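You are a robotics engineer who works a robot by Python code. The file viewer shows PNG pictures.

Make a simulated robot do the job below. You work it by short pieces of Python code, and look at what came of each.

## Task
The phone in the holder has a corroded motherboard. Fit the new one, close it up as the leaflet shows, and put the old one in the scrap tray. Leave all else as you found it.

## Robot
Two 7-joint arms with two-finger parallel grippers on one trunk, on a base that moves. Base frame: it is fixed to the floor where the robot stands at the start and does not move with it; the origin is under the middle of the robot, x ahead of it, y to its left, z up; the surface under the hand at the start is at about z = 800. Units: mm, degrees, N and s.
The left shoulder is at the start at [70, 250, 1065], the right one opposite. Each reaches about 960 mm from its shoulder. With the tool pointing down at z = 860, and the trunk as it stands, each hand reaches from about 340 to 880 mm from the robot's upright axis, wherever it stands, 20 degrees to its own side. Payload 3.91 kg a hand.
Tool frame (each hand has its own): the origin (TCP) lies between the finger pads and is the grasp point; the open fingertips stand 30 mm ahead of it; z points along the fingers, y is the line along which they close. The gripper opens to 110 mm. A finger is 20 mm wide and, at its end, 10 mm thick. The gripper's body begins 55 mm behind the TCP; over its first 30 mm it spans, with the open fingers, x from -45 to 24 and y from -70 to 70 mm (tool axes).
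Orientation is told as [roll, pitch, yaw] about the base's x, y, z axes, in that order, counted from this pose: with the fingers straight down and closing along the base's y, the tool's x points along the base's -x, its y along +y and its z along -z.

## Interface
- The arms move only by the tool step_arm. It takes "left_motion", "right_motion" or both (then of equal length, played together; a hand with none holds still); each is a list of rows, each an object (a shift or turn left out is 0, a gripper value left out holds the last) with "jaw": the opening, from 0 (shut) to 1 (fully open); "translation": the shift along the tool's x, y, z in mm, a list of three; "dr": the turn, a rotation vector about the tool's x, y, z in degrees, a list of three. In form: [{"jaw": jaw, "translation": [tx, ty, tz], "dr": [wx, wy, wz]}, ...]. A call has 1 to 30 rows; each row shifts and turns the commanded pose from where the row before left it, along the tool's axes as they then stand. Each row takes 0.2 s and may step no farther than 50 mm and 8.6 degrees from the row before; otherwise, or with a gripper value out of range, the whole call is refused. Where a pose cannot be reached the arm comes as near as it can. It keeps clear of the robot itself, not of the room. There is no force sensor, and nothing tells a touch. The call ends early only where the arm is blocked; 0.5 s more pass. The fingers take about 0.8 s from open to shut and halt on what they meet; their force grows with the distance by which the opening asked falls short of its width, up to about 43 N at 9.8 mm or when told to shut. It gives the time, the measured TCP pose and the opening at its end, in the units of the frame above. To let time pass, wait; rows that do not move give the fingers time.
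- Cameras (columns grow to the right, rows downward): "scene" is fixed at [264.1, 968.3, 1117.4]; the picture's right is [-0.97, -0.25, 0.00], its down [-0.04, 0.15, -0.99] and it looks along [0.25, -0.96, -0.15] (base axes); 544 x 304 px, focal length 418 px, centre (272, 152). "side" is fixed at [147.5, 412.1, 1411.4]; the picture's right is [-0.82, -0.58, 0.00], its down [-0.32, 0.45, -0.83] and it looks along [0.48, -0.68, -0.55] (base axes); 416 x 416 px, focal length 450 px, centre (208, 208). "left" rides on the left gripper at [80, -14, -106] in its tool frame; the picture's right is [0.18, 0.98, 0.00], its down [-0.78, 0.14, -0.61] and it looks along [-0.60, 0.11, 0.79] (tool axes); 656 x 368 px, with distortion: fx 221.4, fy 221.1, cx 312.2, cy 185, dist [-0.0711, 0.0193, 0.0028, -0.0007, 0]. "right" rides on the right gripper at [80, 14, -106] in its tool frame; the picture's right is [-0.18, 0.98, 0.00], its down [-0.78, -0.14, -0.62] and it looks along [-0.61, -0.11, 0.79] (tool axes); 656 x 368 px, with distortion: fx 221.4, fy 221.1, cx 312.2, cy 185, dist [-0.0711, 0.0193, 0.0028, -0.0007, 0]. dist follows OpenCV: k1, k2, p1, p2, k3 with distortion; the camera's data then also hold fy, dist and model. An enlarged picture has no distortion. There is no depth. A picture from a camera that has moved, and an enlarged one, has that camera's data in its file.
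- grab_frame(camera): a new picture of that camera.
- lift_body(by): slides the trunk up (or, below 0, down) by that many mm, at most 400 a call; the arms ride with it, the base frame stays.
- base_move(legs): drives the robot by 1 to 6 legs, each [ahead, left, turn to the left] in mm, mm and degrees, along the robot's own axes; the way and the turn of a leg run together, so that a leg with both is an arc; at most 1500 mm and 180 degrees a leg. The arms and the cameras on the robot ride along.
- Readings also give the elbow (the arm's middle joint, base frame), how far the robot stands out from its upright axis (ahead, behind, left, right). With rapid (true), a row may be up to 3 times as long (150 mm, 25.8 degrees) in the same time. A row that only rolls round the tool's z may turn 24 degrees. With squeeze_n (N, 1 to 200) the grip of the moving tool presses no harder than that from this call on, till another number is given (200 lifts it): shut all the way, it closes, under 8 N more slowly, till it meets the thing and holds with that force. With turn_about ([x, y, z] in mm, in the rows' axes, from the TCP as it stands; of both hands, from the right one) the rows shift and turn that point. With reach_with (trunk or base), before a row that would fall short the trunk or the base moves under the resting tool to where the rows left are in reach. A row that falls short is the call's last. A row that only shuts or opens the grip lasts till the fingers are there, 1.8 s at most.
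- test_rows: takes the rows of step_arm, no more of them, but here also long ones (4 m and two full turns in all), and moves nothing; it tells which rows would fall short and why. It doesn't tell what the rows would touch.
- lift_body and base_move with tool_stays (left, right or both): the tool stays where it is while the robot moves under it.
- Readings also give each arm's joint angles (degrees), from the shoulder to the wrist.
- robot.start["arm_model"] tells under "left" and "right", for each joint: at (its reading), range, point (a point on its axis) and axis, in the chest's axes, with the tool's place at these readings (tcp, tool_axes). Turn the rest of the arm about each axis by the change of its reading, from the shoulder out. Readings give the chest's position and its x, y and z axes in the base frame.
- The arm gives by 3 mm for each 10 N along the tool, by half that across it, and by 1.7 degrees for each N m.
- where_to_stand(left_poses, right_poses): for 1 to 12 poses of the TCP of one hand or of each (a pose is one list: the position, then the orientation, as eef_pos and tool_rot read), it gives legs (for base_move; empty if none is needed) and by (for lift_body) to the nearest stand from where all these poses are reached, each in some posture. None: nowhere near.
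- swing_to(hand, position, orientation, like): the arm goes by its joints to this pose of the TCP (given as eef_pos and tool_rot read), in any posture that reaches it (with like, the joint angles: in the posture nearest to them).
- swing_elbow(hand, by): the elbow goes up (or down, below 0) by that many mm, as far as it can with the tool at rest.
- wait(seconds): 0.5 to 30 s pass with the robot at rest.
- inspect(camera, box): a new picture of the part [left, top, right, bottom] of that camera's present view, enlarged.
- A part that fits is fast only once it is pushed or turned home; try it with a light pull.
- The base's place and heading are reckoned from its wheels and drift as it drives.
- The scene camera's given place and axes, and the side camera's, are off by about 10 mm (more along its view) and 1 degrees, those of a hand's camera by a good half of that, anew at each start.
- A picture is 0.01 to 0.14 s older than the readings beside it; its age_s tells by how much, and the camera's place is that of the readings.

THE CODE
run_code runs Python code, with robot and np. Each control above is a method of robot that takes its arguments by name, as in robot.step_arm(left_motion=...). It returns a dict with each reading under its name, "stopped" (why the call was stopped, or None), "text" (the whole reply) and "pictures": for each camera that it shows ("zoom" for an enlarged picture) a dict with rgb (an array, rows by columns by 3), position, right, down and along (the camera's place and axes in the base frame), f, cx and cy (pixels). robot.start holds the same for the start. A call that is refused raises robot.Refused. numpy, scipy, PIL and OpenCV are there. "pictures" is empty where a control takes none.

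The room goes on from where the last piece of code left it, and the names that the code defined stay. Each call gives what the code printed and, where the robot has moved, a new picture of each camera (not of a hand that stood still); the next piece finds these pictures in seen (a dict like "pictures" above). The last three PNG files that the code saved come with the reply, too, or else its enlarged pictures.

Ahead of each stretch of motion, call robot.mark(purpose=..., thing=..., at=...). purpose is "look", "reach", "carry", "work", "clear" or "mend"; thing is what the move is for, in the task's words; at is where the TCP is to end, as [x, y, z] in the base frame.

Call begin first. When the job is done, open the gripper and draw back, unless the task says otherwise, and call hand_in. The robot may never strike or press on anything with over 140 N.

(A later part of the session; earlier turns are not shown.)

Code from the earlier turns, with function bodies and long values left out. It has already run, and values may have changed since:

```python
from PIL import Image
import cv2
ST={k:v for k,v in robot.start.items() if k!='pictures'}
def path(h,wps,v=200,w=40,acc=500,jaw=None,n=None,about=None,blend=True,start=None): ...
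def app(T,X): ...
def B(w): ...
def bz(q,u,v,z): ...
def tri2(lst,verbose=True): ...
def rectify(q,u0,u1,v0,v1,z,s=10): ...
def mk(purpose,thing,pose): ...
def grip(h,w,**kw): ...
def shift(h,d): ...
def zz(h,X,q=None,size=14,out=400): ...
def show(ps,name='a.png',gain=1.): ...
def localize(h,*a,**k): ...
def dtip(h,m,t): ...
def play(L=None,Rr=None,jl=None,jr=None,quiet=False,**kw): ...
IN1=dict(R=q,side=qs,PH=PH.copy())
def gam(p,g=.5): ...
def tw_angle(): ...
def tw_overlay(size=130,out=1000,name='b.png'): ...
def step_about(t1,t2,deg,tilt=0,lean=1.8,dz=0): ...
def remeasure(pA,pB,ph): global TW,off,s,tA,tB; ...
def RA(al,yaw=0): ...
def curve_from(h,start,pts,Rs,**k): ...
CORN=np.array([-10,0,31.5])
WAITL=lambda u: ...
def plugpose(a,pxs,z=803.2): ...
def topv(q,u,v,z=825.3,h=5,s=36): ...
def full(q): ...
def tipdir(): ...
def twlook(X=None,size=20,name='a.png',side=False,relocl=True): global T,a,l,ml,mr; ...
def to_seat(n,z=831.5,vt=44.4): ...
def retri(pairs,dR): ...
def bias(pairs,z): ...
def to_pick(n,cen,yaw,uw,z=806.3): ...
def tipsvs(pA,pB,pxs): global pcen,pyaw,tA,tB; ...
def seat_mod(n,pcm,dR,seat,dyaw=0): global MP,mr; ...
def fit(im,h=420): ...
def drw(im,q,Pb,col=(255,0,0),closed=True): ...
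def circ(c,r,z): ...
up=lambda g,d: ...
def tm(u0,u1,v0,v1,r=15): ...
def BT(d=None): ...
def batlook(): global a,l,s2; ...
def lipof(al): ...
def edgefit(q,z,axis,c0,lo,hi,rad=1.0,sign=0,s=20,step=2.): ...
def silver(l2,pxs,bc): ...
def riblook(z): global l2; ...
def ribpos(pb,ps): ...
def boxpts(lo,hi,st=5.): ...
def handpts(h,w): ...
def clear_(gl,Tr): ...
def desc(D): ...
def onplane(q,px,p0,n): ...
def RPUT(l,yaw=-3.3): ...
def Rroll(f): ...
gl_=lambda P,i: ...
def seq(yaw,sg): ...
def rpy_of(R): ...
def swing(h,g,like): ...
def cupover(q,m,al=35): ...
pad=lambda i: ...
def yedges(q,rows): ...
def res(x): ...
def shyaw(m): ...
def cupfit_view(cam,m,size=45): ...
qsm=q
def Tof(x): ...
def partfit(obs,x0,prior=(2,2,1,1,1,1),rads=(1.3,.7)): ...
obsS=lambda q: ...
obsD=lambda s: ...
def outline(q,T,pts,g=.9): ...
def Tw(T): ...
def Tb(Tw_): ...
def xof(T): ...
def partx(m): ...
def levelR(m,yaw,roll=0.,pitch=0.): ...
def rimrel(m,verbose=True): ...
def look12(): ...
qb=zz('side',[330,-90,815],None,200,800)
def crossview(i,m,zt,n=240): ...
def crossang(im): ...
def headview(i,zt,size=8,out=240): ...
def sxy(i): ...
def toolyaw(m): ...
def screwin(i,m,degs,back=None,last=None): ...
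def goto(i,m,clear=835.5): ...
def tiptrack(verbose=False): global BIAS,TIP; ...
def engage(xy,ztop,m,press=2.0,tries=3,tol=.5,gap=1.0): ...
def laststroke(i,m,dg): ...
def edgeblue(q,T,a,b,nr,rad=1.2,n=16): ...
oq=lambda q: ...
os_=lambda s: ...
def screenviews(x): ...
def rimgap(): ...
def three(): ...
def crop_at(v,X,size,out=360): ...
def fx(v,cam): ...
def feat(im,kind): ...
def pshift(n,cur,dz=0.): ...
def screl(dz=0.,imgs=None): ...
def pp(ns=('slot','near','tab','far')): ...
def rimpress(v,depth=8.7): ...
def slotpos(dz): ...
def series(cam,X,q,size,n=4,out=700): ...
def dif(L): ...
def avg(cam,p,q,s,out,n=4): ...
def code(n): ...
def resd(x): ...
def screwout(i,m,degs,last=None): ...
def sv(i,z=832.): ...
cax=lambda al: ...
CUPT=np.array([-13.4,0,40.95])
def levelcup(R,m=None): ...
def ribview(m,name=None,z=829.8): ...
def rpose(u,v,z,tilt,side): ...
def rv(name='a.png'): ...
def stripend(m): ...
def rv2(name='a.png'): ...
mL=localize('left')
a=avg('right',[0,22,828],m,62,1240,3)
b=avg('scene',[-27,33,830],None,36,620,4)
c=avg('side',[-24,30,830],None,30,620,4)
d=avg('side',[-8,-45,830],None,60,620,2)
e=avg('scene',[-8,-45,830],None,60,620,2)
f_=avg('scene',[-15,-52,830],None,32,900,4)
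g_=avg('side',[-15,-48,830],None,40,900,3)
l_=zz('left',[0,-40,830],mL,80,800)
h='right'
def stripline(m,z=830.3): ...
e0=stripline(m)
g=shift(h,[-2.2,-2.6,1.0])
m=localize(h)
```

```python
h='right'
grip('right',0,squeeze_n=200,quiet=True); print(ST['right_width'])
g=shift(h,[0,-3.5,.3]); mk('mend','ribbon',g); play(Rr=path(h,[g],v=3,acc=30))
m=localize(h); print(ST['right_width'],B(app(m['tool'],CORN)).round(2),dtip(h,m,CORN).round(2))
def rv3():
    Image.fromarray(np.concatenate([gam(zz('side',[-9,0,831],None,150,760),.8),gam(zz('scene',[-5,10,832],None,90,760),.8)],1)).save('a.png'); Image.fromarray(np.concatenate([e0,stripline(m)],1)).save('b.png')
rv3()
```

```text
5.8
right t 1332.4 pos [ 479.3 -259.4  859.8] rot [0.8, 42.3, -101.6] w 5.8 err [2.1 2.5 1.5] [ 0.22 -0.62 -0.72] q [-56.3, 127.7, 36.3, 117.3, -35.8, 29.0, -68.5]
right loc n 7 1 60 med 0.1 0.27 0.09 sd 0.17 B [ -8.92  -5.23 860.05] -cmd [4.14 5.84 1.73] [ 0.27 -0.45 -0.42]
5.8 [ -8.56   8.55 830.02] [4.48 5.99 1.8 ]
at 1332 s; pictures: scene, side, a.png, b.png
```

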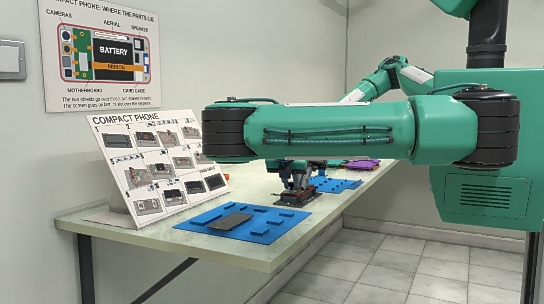

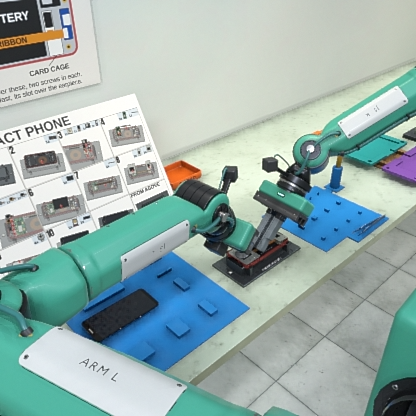

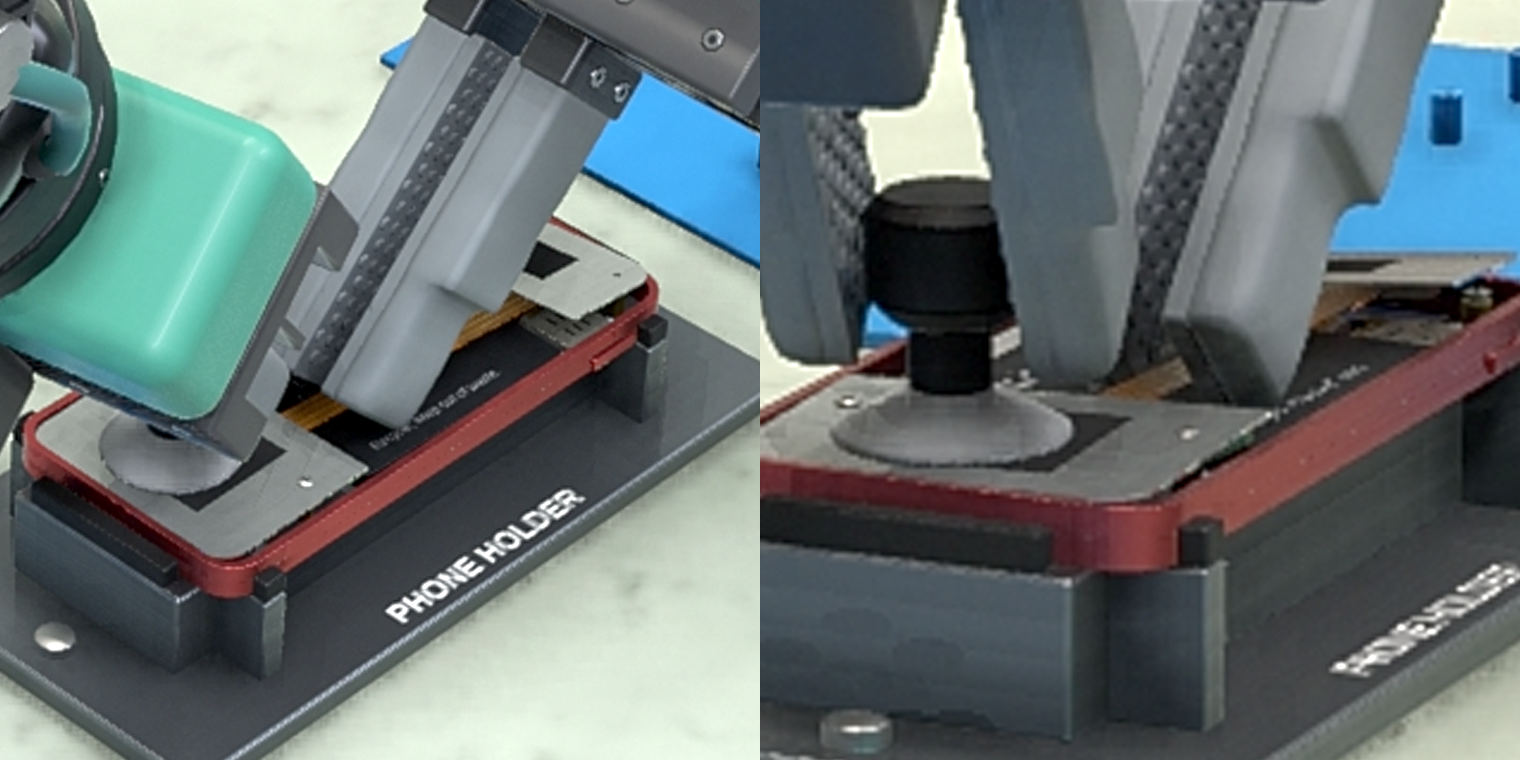

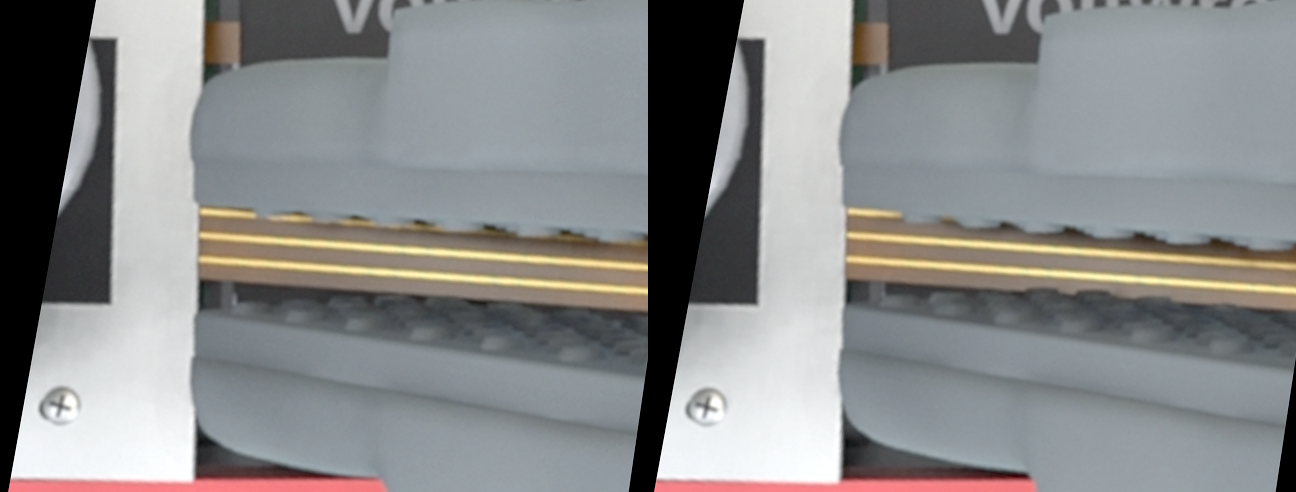

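```python
h='right'
g0=shift(h,[3.3,5.7,.5]); mk('mend','ribbon',g0); play(Rr=path(h,[g0],v=10,acc=50),quiet=True)
g=shift(h,[0,0,1.0]); play(Rr=[g,g,g],jr=11)
m=localize(h); mL=localize('left'); print(ST['right_width'],B(app(m['tool'],CORN)).round(2),dtip(h,m,CORN).round(2),B(app(mL['tool'],CUPT)).round(2),dtip('left',mL,CUPT).round(2))
rv3()
```

```text
right t 1334.5 pos [ 479.9 -258.9  860.5] rot [0.3, 42.0, -101.4] w 10.8 err [-1.7 -2.   0.6] [ 0.   -0.2  -0.18] q [-56.6, 128.1, 36.8, 116.7, -35.4, 30.2, -68.8]
right loc n 7 1 59 med 0.14 0.25 0.09 sd 0.16 B [ -8.91  -5.47 860.96] -cmd [ 0.85 -0.14  1.1 ] [ 0.15 -0.04  0.33]
left loc n 9 2 38 med 0.03 0.55 0.08 sd 0.09 B [  2.3   62.   872.67] -cmd [3.66 4.72 1.65] [-0.25  0.09  0.22]
10.8 [ -8.95   8.25 830.89] [ 0.79 -0.06  1.14] [  5.25  47.2  832.31] [3.65 4.56 1.71]
at 1335 s; pictures: scene, right, side, a.png, b.png
```

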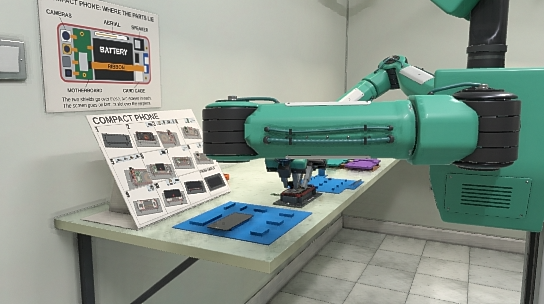

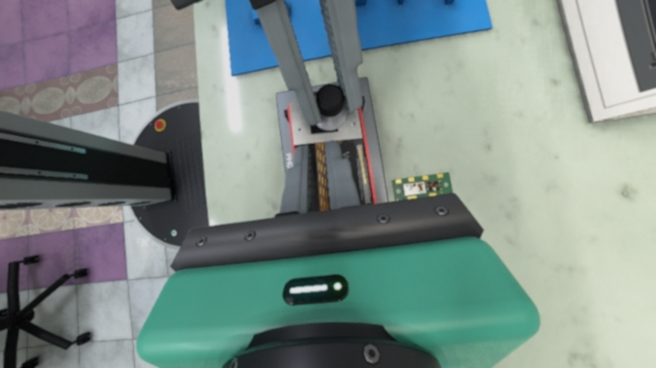

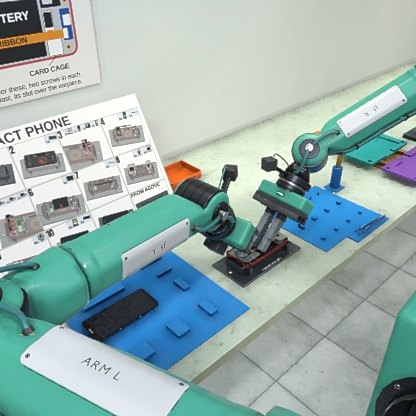

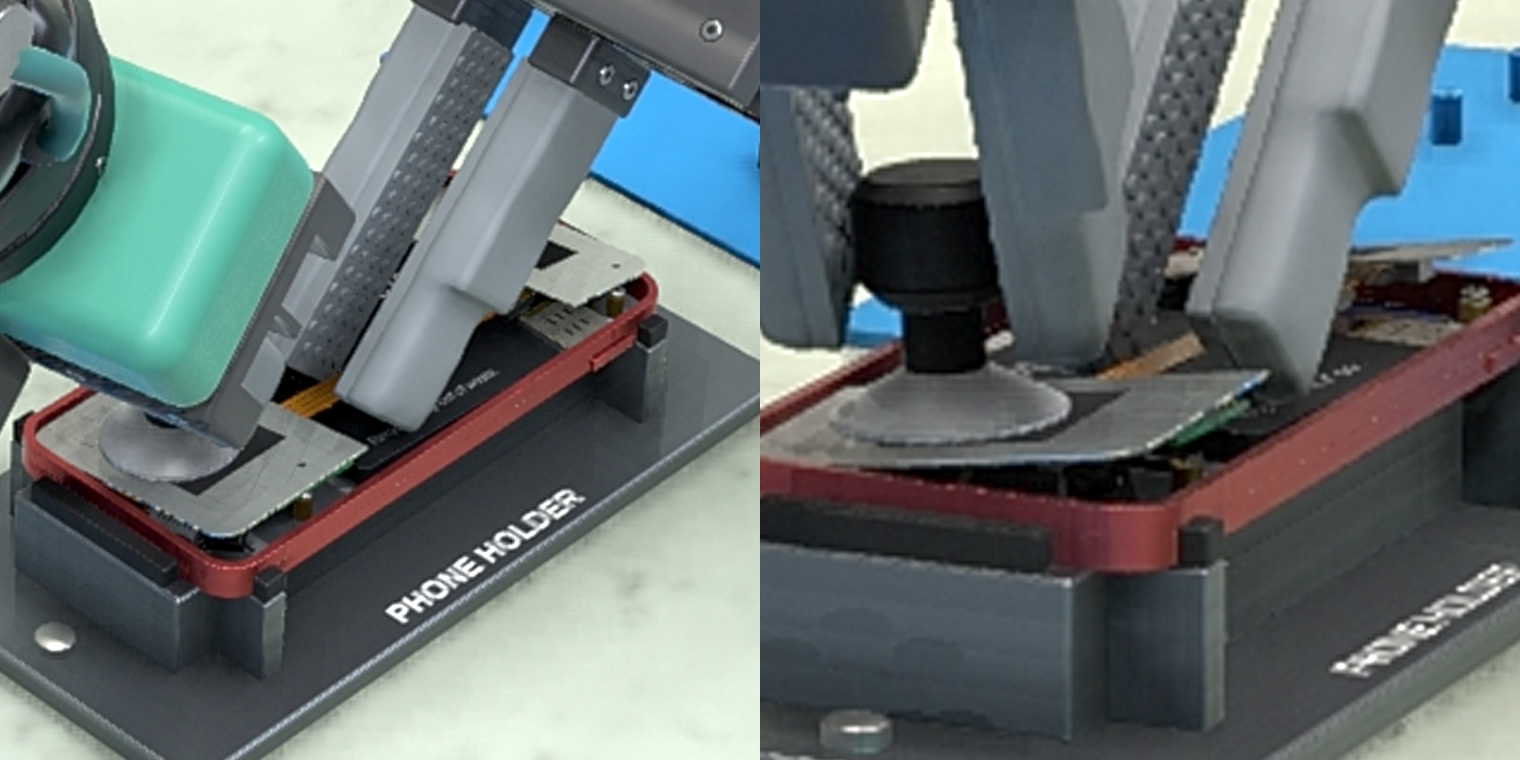

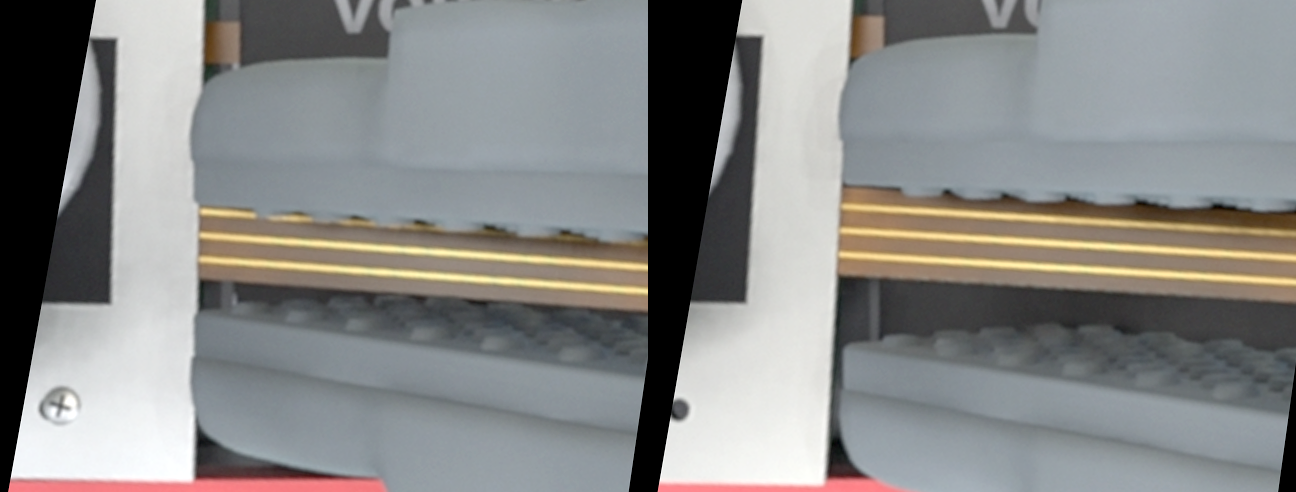

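```python
a=avg('side',[-20,40,830],None,50,800,3); b=avg('scene',[-15,45,831],None,60,800,4)
Image.fromarray(np.concatenate([gam(a,.6),gam(b,.5)],1)).save('a.png')
c=avg('right',[0,35,830],m,70,800,2); d=avg('left',[0,25,830],mL,70,800,2)
Image.fromarray(np.concatenate([gam(c,.6),gam(d,.6)],1)).save('b.png')
d2=avg('side',[-8,-45,830],None,60,800,2); e2=avg('scene',[-8,-45,830],None,60,800,3)
Image.fromarray(np.concatenate([gam(d2,.7),gam(e2,.6)],1)).save('c.png')
```

```text
at 1335 s; pictures: a.png, b.png, c.png
```

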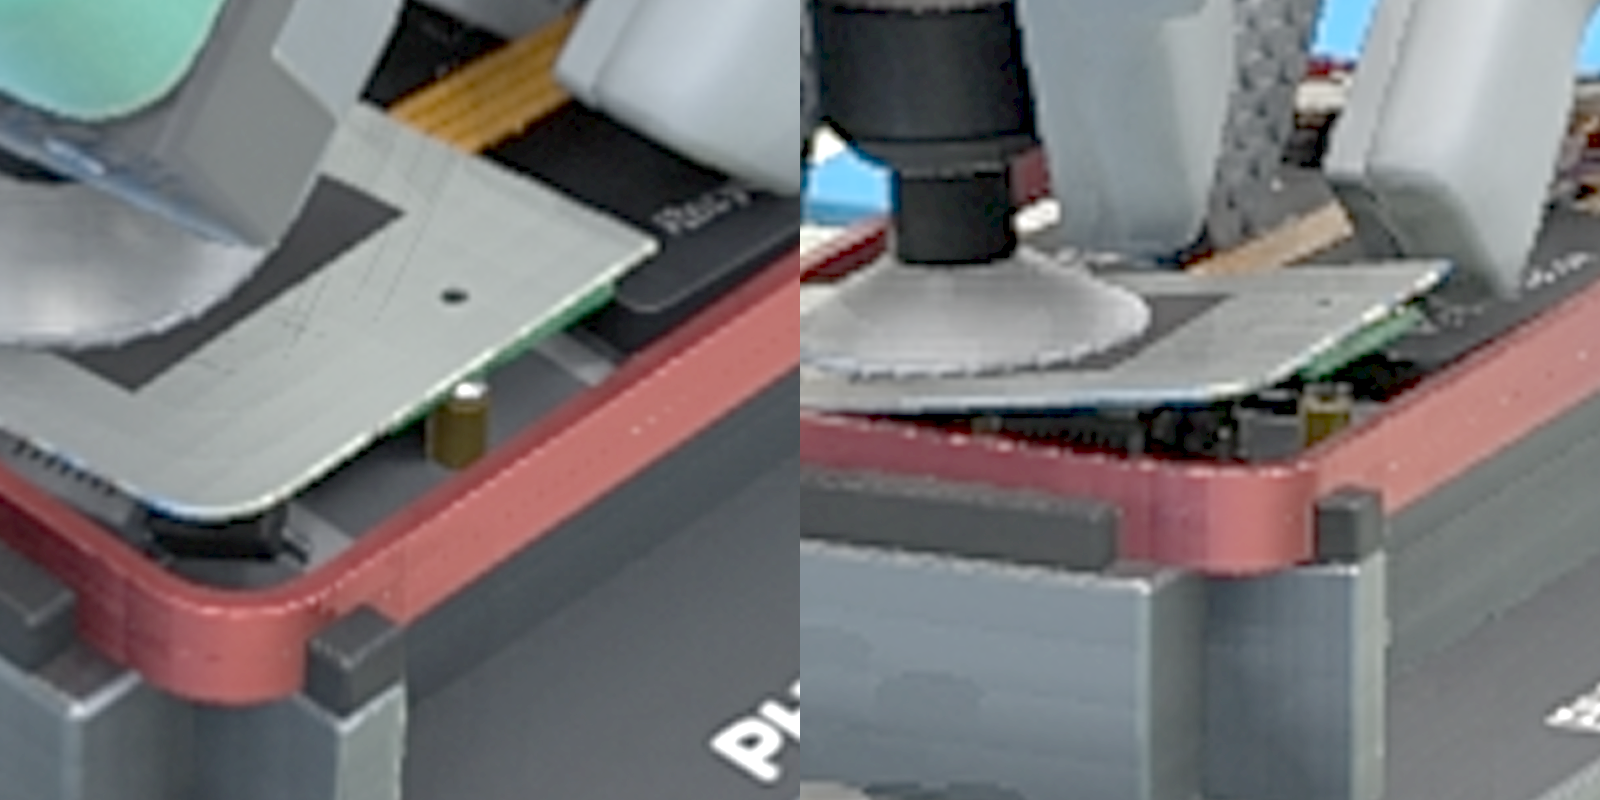

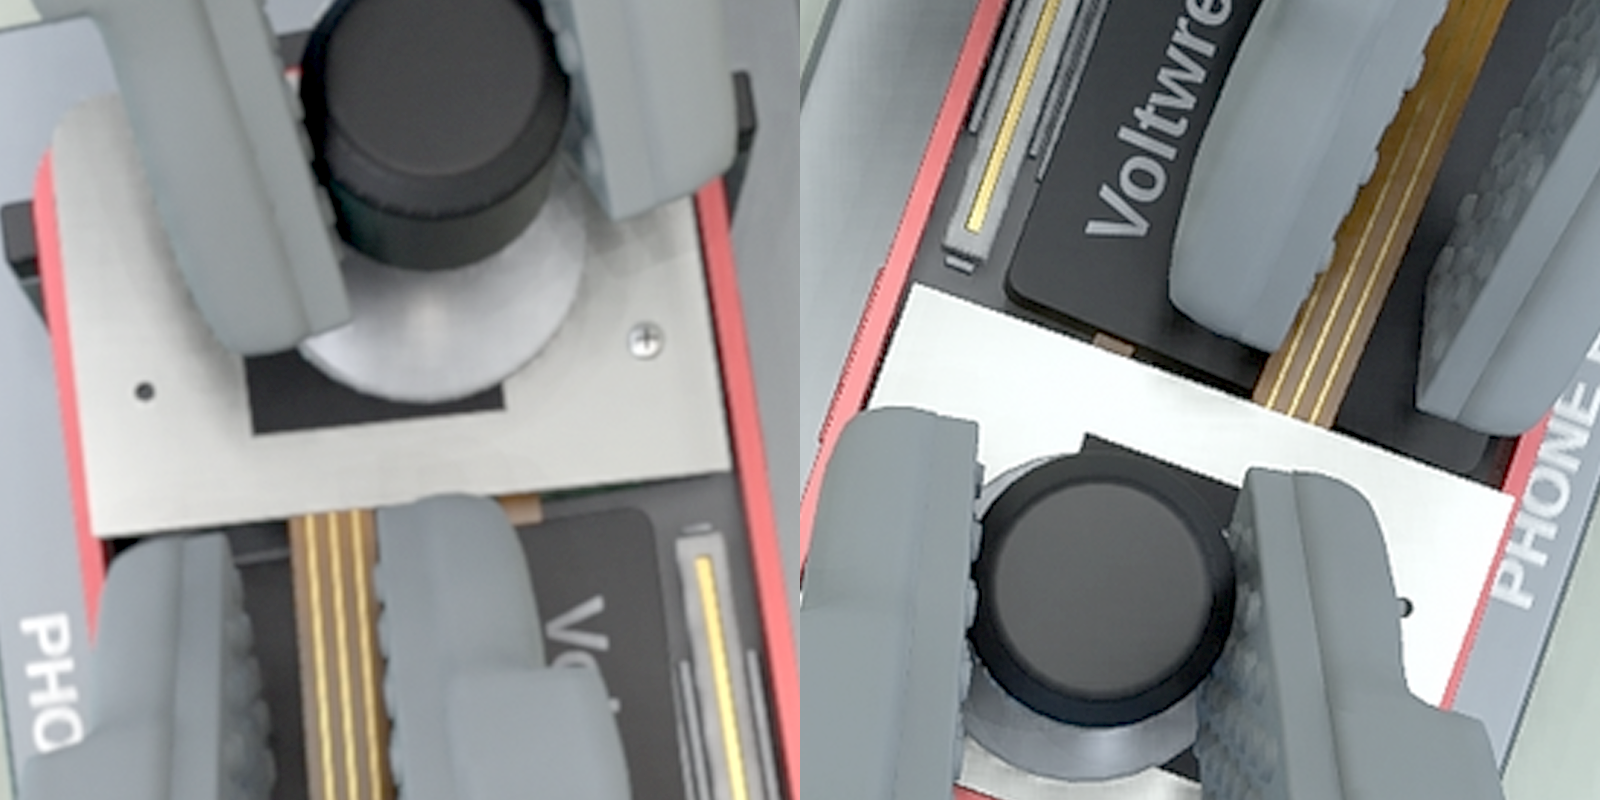

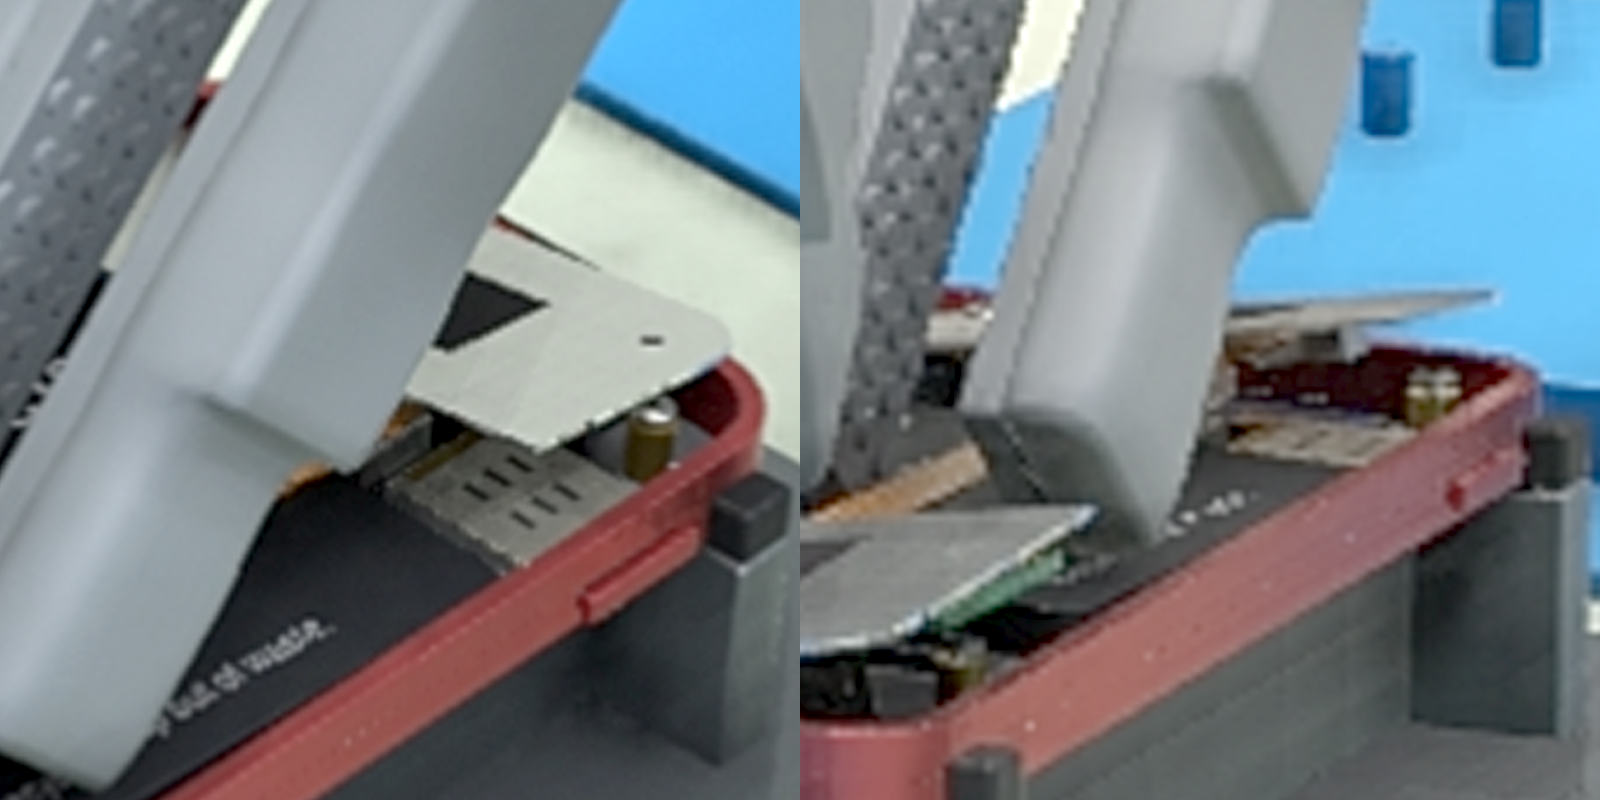

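```python
for n,p1,p2 in [('shield corner',(657,243),(650,262)),('green end',(615,290),(625,316)),('post top',(470,388),(528,392)),('hole',(454,296),(526,301)),('label',(403,212),(430,296))]:
    print(n,B(tri2([(a,*p1),(b,*p2)],False)).round(2))
print('hole2',B(tri2([(a,454,296),(c,145,391),(d,606,608)],False)).round(2),'screw3',bz(c,646,338,831).round(2))
print('post2',B(tri2([(d2,657,412),(e2,1433-800,372)],False)).round(2))
f_=avg('side',[-21.5,36.6,829],None,14,500,4); g_=avg('scene',[-21.5,36.6,829.5],None,18,500,4); h_=avg('side',[-21.9,-57,829],None,14,500,4)
old=[k for k in (IN1['side'],) ]; o1=crop_at(old[0],[-21.5,36.6,829],14,500)
Image.fromarray(np.concatenate([gam(k,.6) for k in (f_,h_,o1)],1)).save('a.png')
import json
def picmeta(f):
    try: return json.load(open('pics/'+f))
    except Exception as e: return None
print(picmeta('9999_zoom.json'))
```

```text
shield corner [-27.17  24.94 838.58]
green end [-25.68  26.61 834.69]
post top [-22.05  36.15 830.3 ]
hole [-21.82  37.4  837.81]
label [-11.92  31.46 835.69]
hole2 [-21.42  37.08 837.54] screw3 [ 21.57  36.48 831.02]
post2 [-22.48 -56.83 831.04]
{'position': [444.9, -363.1, 978.1], 'right': [-0.9389, 0.3303, 0.0967], 'down': [0.1864, 0.2517, 0.9496], 'along': [0.2893, 0.9097, -0.2979], 'f': 619.7, 'cx': -358.6, 'cy': -170.9, 'age_s': 0.033}
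at 1335 s; pictures: a.png
```

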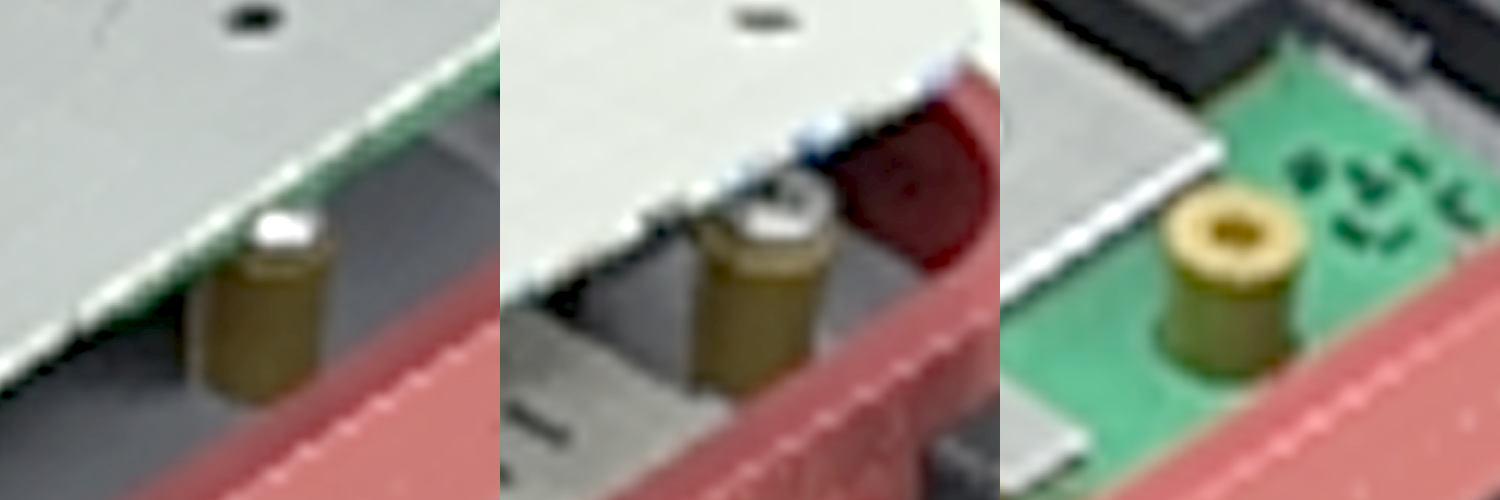

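```python
import glob
fs=sorted(glob.glob('pics/*_zoom.json'),key=lambda f:int(f.split('/')[1].split('_')[0]))
hits=[]
for f in fs:
    j=json.load(open(f)); p=np.array(j['position'])
    if np.linalg.norm(p-[264.1,968.3,1117.4])<1 and j['f']>1800:
        c=np.array([(272-j['cx'])/j['f'],(152-j['cy'])/j['f'],1]); dd=c[0]*np.array(j['right'])+c[1]*np.array(j['down'])+np.array(j['along']); X=B(p+dd*(825-p[2])/dd[2])
        hits.append((int(f.split('/')[1].split('_')[0]),X[:2].round(0).tolist()))
print(len(hits)); print([h_ for h_ in hits if abs(h_[1][0]+40)<30 and 200<h_[1][1]<330][:40])
show([gam(qsm,.8)[:800,:800],gam(qb,.8)],'a.png')
```

```text
253
[(10732, [-60.0, 313.0]), (10736, [-30.0, 288.0]), (10957, [-66.0, 247.0]), (10977, [-66.0, 247.0]), (10998, [-47.0, 201.0])]
at 1335 s; pictures: a.png
```

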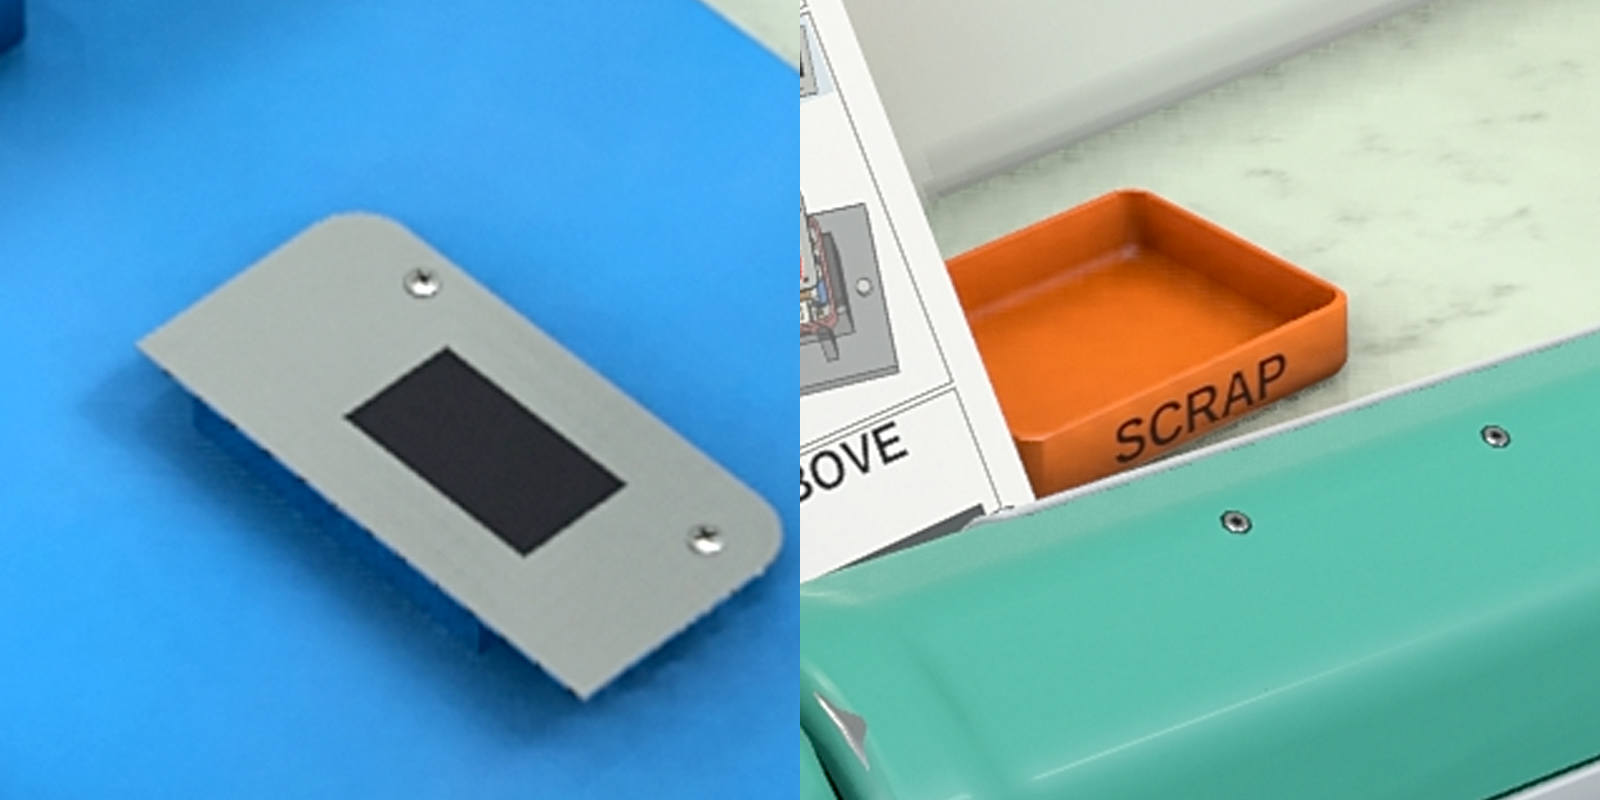

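```python
ims=[np.array(Image.open(f'pics/{n}_zoom.png').convert('RGB').resize((1088,608),Image.LANCZOS)) for n in (10957,10977)]
Image.fromarray(np.concatenate(ims)).save('a.png')
print([h_ for h_ in hits if 10950<h_[0]<11400])
ims=[np.array(Image.open(f'pics/{n}_zoom.png').convert('RGB').resize((1088,608),Image.LANCZOS)) for n,_ in [h_ for h_ in hits if 10998<h_[0]<11400][:2]]
Image.fromarray(np.concatenate(ims)).save('b.png')
```

```text
[(10957, [-66.0, 247.0]), (10977, [-66.0, 247.0]), (10998, [-47.0, 201.0]), (11071, [-34.0, -8.0]), (11092, [-34.0, -8.0]), (11114, [-34.0, -8.0]), (11136, [-34.0, -8.0]), (11157, [-6.0, -17.0]), (11178, [-6.0, -17.0]), (11208, [11.0, -31.0])]
at 1335 s; pictures: a.png, b.png
```

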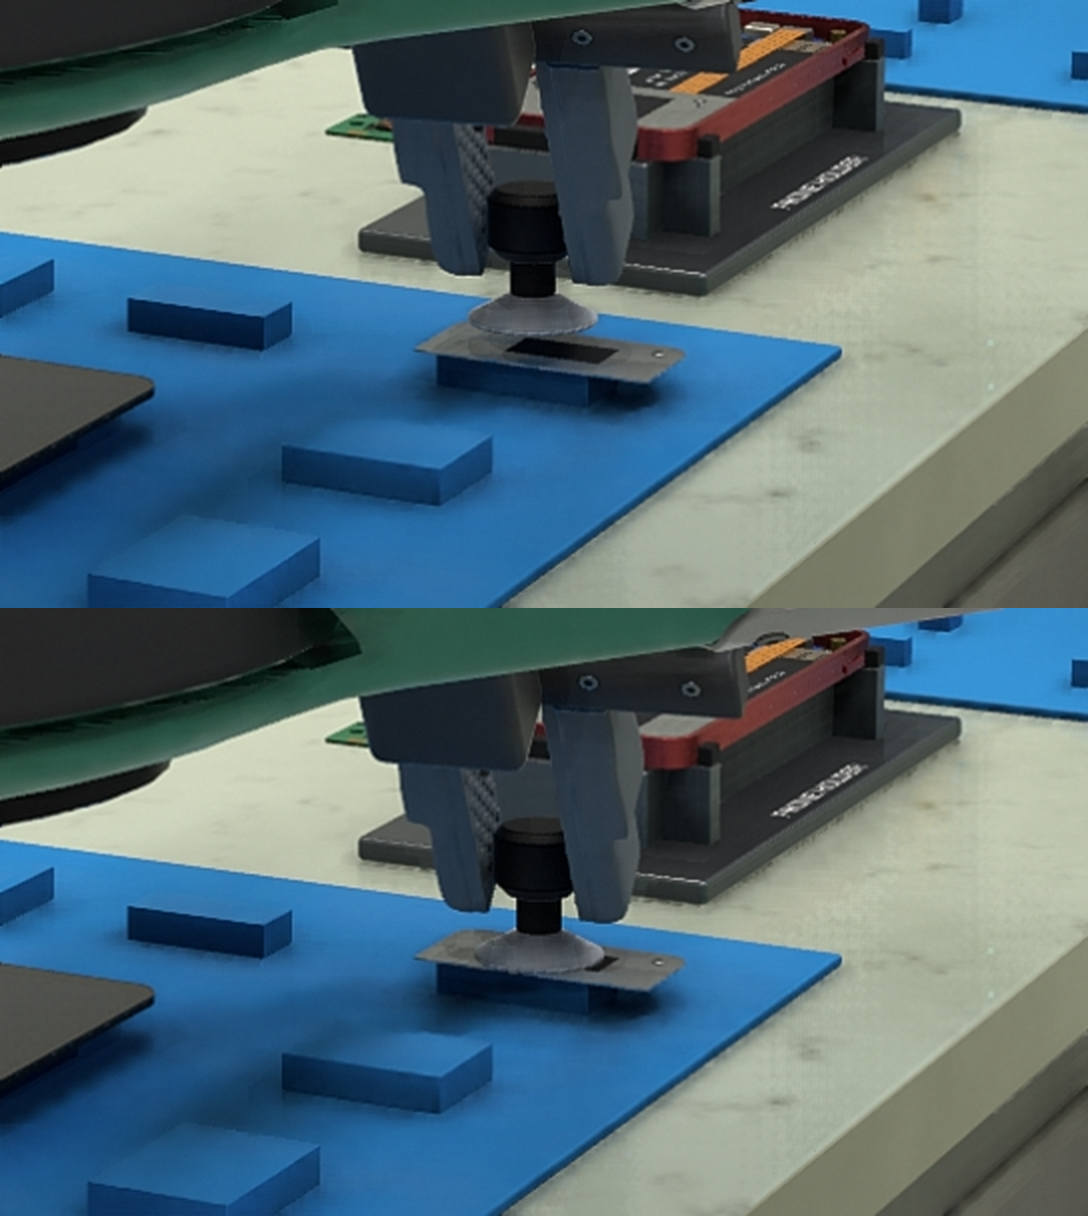

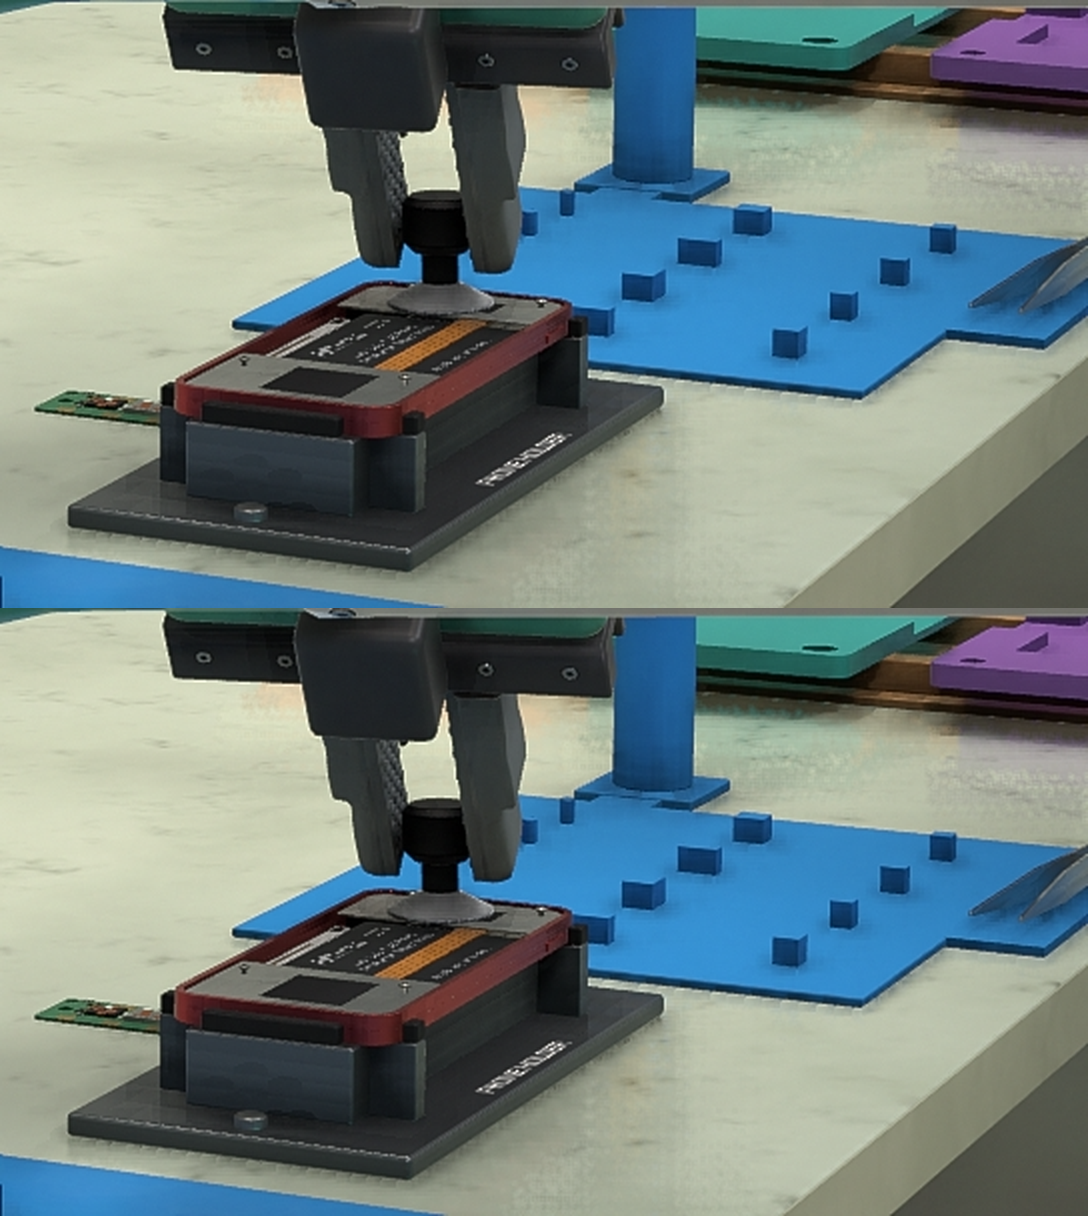

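```python
h='right'
g1=shift(h,[0,-3,12]); g=shift(h,[0,-75,42]); mk('mend','ribbon',g)
play(Rr=path(h,[g1,g],v=60,acc=120),jr=13)
m=localize(h); mL=localize('left'); print(B(app(mL['tool'],CUPT)).round(2),dtip('left',mL,CUPT).round(2))
def allv():
    Image.fromarray(np.concatenate([gam(avg('side',[-5,0,831],None,150,860,2),.7),gam(avg('scene',[-8,10,832],None,100,860,2),.65)],1)).save('a.png')
    Image.fromarray(np.concatenate([gam(zz('right',[-5,10,831],m,110,800),.7),gam(zz('left',[-5,-10,831],mL,120,800),.7)],1)).save('b.png')
allv()
```

```text
right t 1337.2 pos [ 464.5 -331.2  903.7] rot [0.5, 41.7, -101.2] w 12.7 err [-2.2 -0.7  1.8] [-0.32 -0.29 -0.11] q [-46.7, 117.8, 33.1, 115.3, -36.7, 43.5, -71.1]
right loc n 4 2 111 med 0.13 0.38 0.06 sd 0.1 B [ -9.28 -78.79 903.2 ] -cmd [0.48 1.58 1.37] [-0.21 -0.3   0.3 ]
left loc n 10 2 53 med 0.04 0.52 0.08 sd 0.07 B [  2.35  61.93 874.69] -cmd [3.72 4.66 3.68] [-0.57  0.11  0.31]
[  5.31  46.91 834.42] [3.71 4.27 3.82]
at 1337 s; pictures: scene, right, side, a.png, b.png
```

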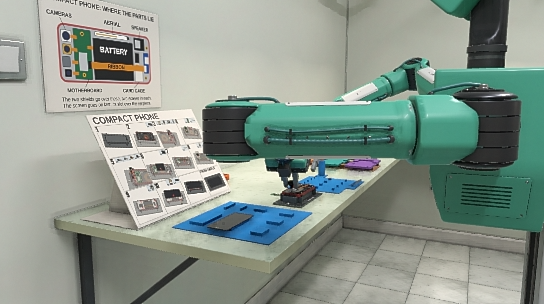

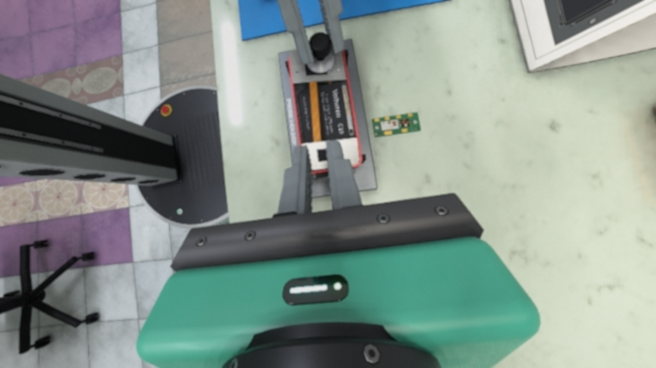

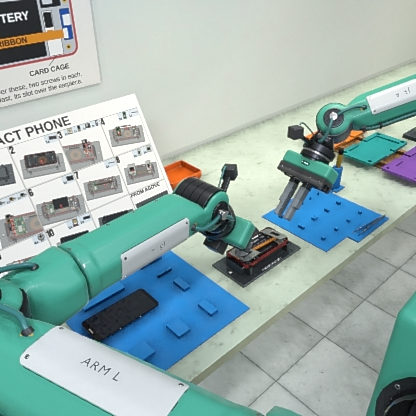

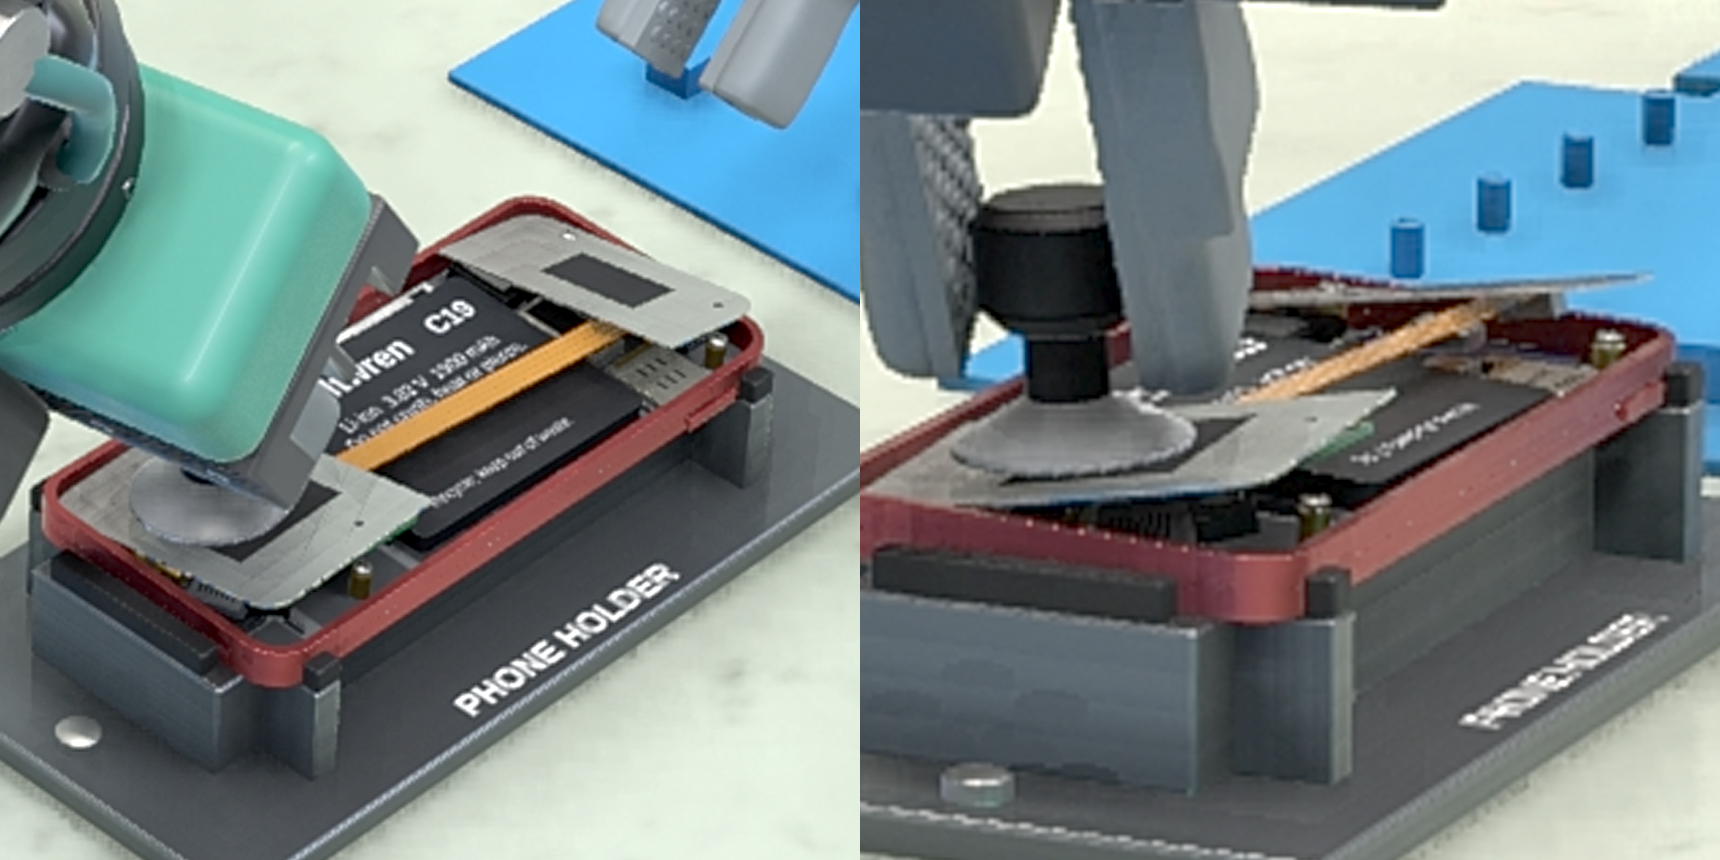

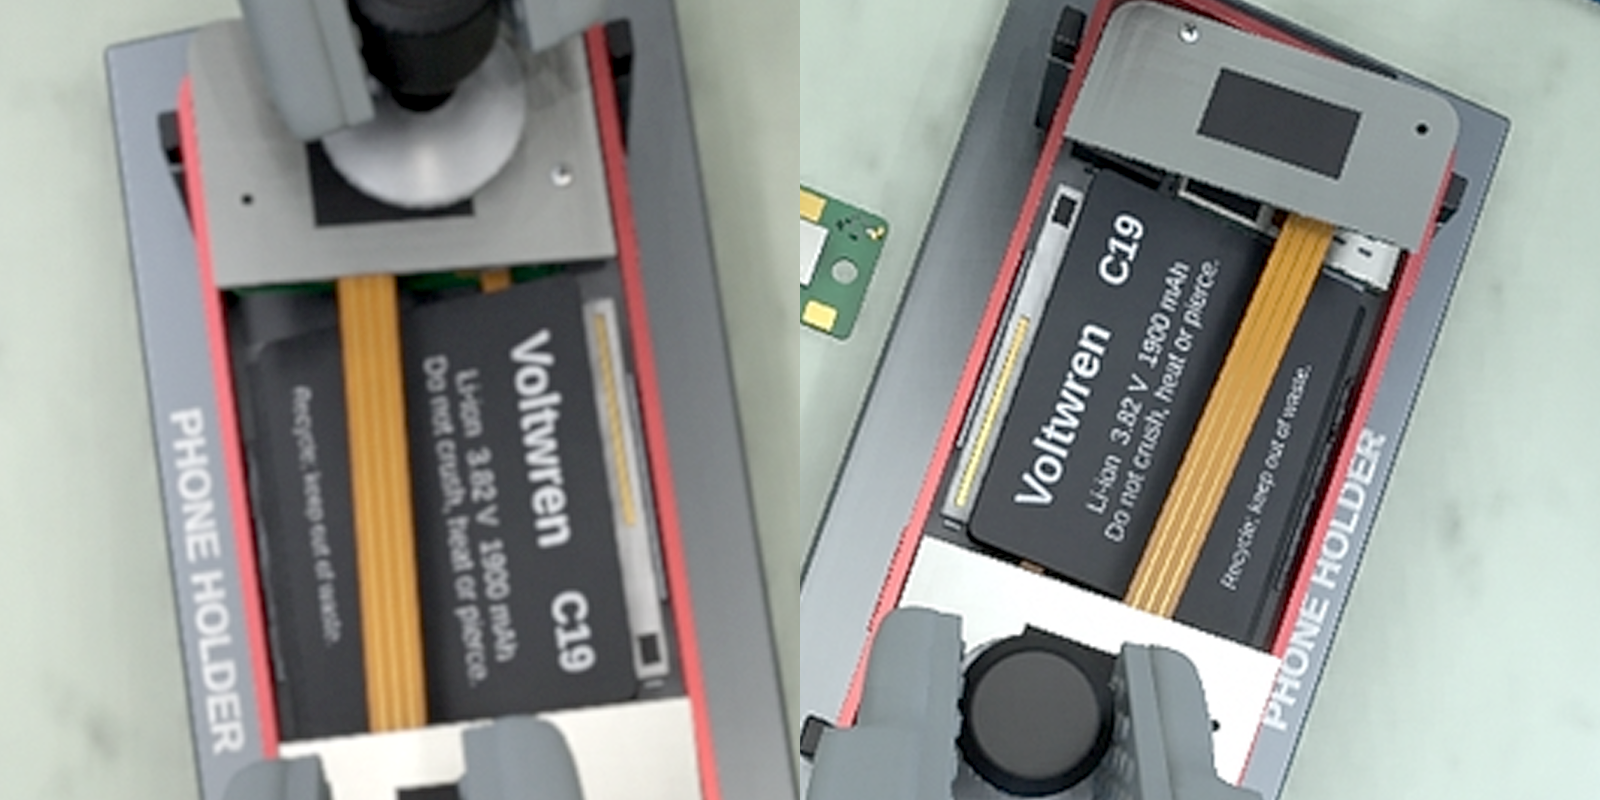

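```python
QL=zz('left',[-5,-10,831],mL,120,1100); QR=zz('right',[-5,0,831],m,120,1100); QS=avg('side',[-5,0,831],None,150,1300,2)
def sweep(u,v,hu,hv,qs,zs=np.arange(824,846,.2)):
    best=[]
    for z in zs:
        ims=[cv2.GaussianBlur(rectify(q,u-hu,u+hu,v-hv,v+hv,z,5).astype(np.float32).mean(2),(0,0),1.2) for q in qs]; ims=[(i-i.mean())/(i.std()+1e-6) for i in ims]
        best.append(np.mean([(ims[i]*ims[j]).mean() for i in range(len(ims)) for j in range(i)]))
    k=int(np.argmax(best)); return round(zs[k],1),round(float(best[k]),2)
for n,u,v,hu,hv in [('Recycle',-18,11,2.5,6),('waste',-18,-15,2.5,6),('Volt',13,10,4,7),('C19',13,-26,4,6),('mAh',4,-22,2.5,6),('small label',-10,-45,4,4),('small label far',9,-55,4,4),('aerial',24.5,-29,2.5,4)]:
    print(n,sweep(u,v,hu,hv,[QL,QS]),sweep(u,v,hu,hv,[QL,QR]))
Image.fromarray(np.concatenate([gam(avg('scene',[-20,25,831],None,45,860,3),.5),gam(avg('side',[-20,25,830],None,50,860,3),.5)],1)).save('a.png')
Image.fromarray(np.concatenate([gam(avg('scene',[-15,-40,831],None,50,860,3),.5),gam(avg('side',[-15,-40,830],None,55,860,3),.5)],1)).save('b.png')
```

```text
Recycle (np.float64(843.4), 0.79) (np.float64(830.0), 0.91)
waste (np.float64(829.8), 0.9) (np.float64(829.4), 0.94)
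Volt (np.float64(832.6), 0.54) (np.float64(832.4), 0.91)
C19 (np.float64(832.0), 0.9) (np.float64(831.8), 0.92)
mAh (np.float64(831.6), 0.87) (np.float64(831.0), 0.91)
small label (np.float64(838.2), 0.97) (np.float64(837.6), 0.97)
small label far (np.float64(834.0), 0.97) (np.float64(833.8), 0.19)
aerial (np.float64(829.8), 0.76) (np.float64(829.4), 0.97)
at 1337 s; pictures: a.png, b.png
```

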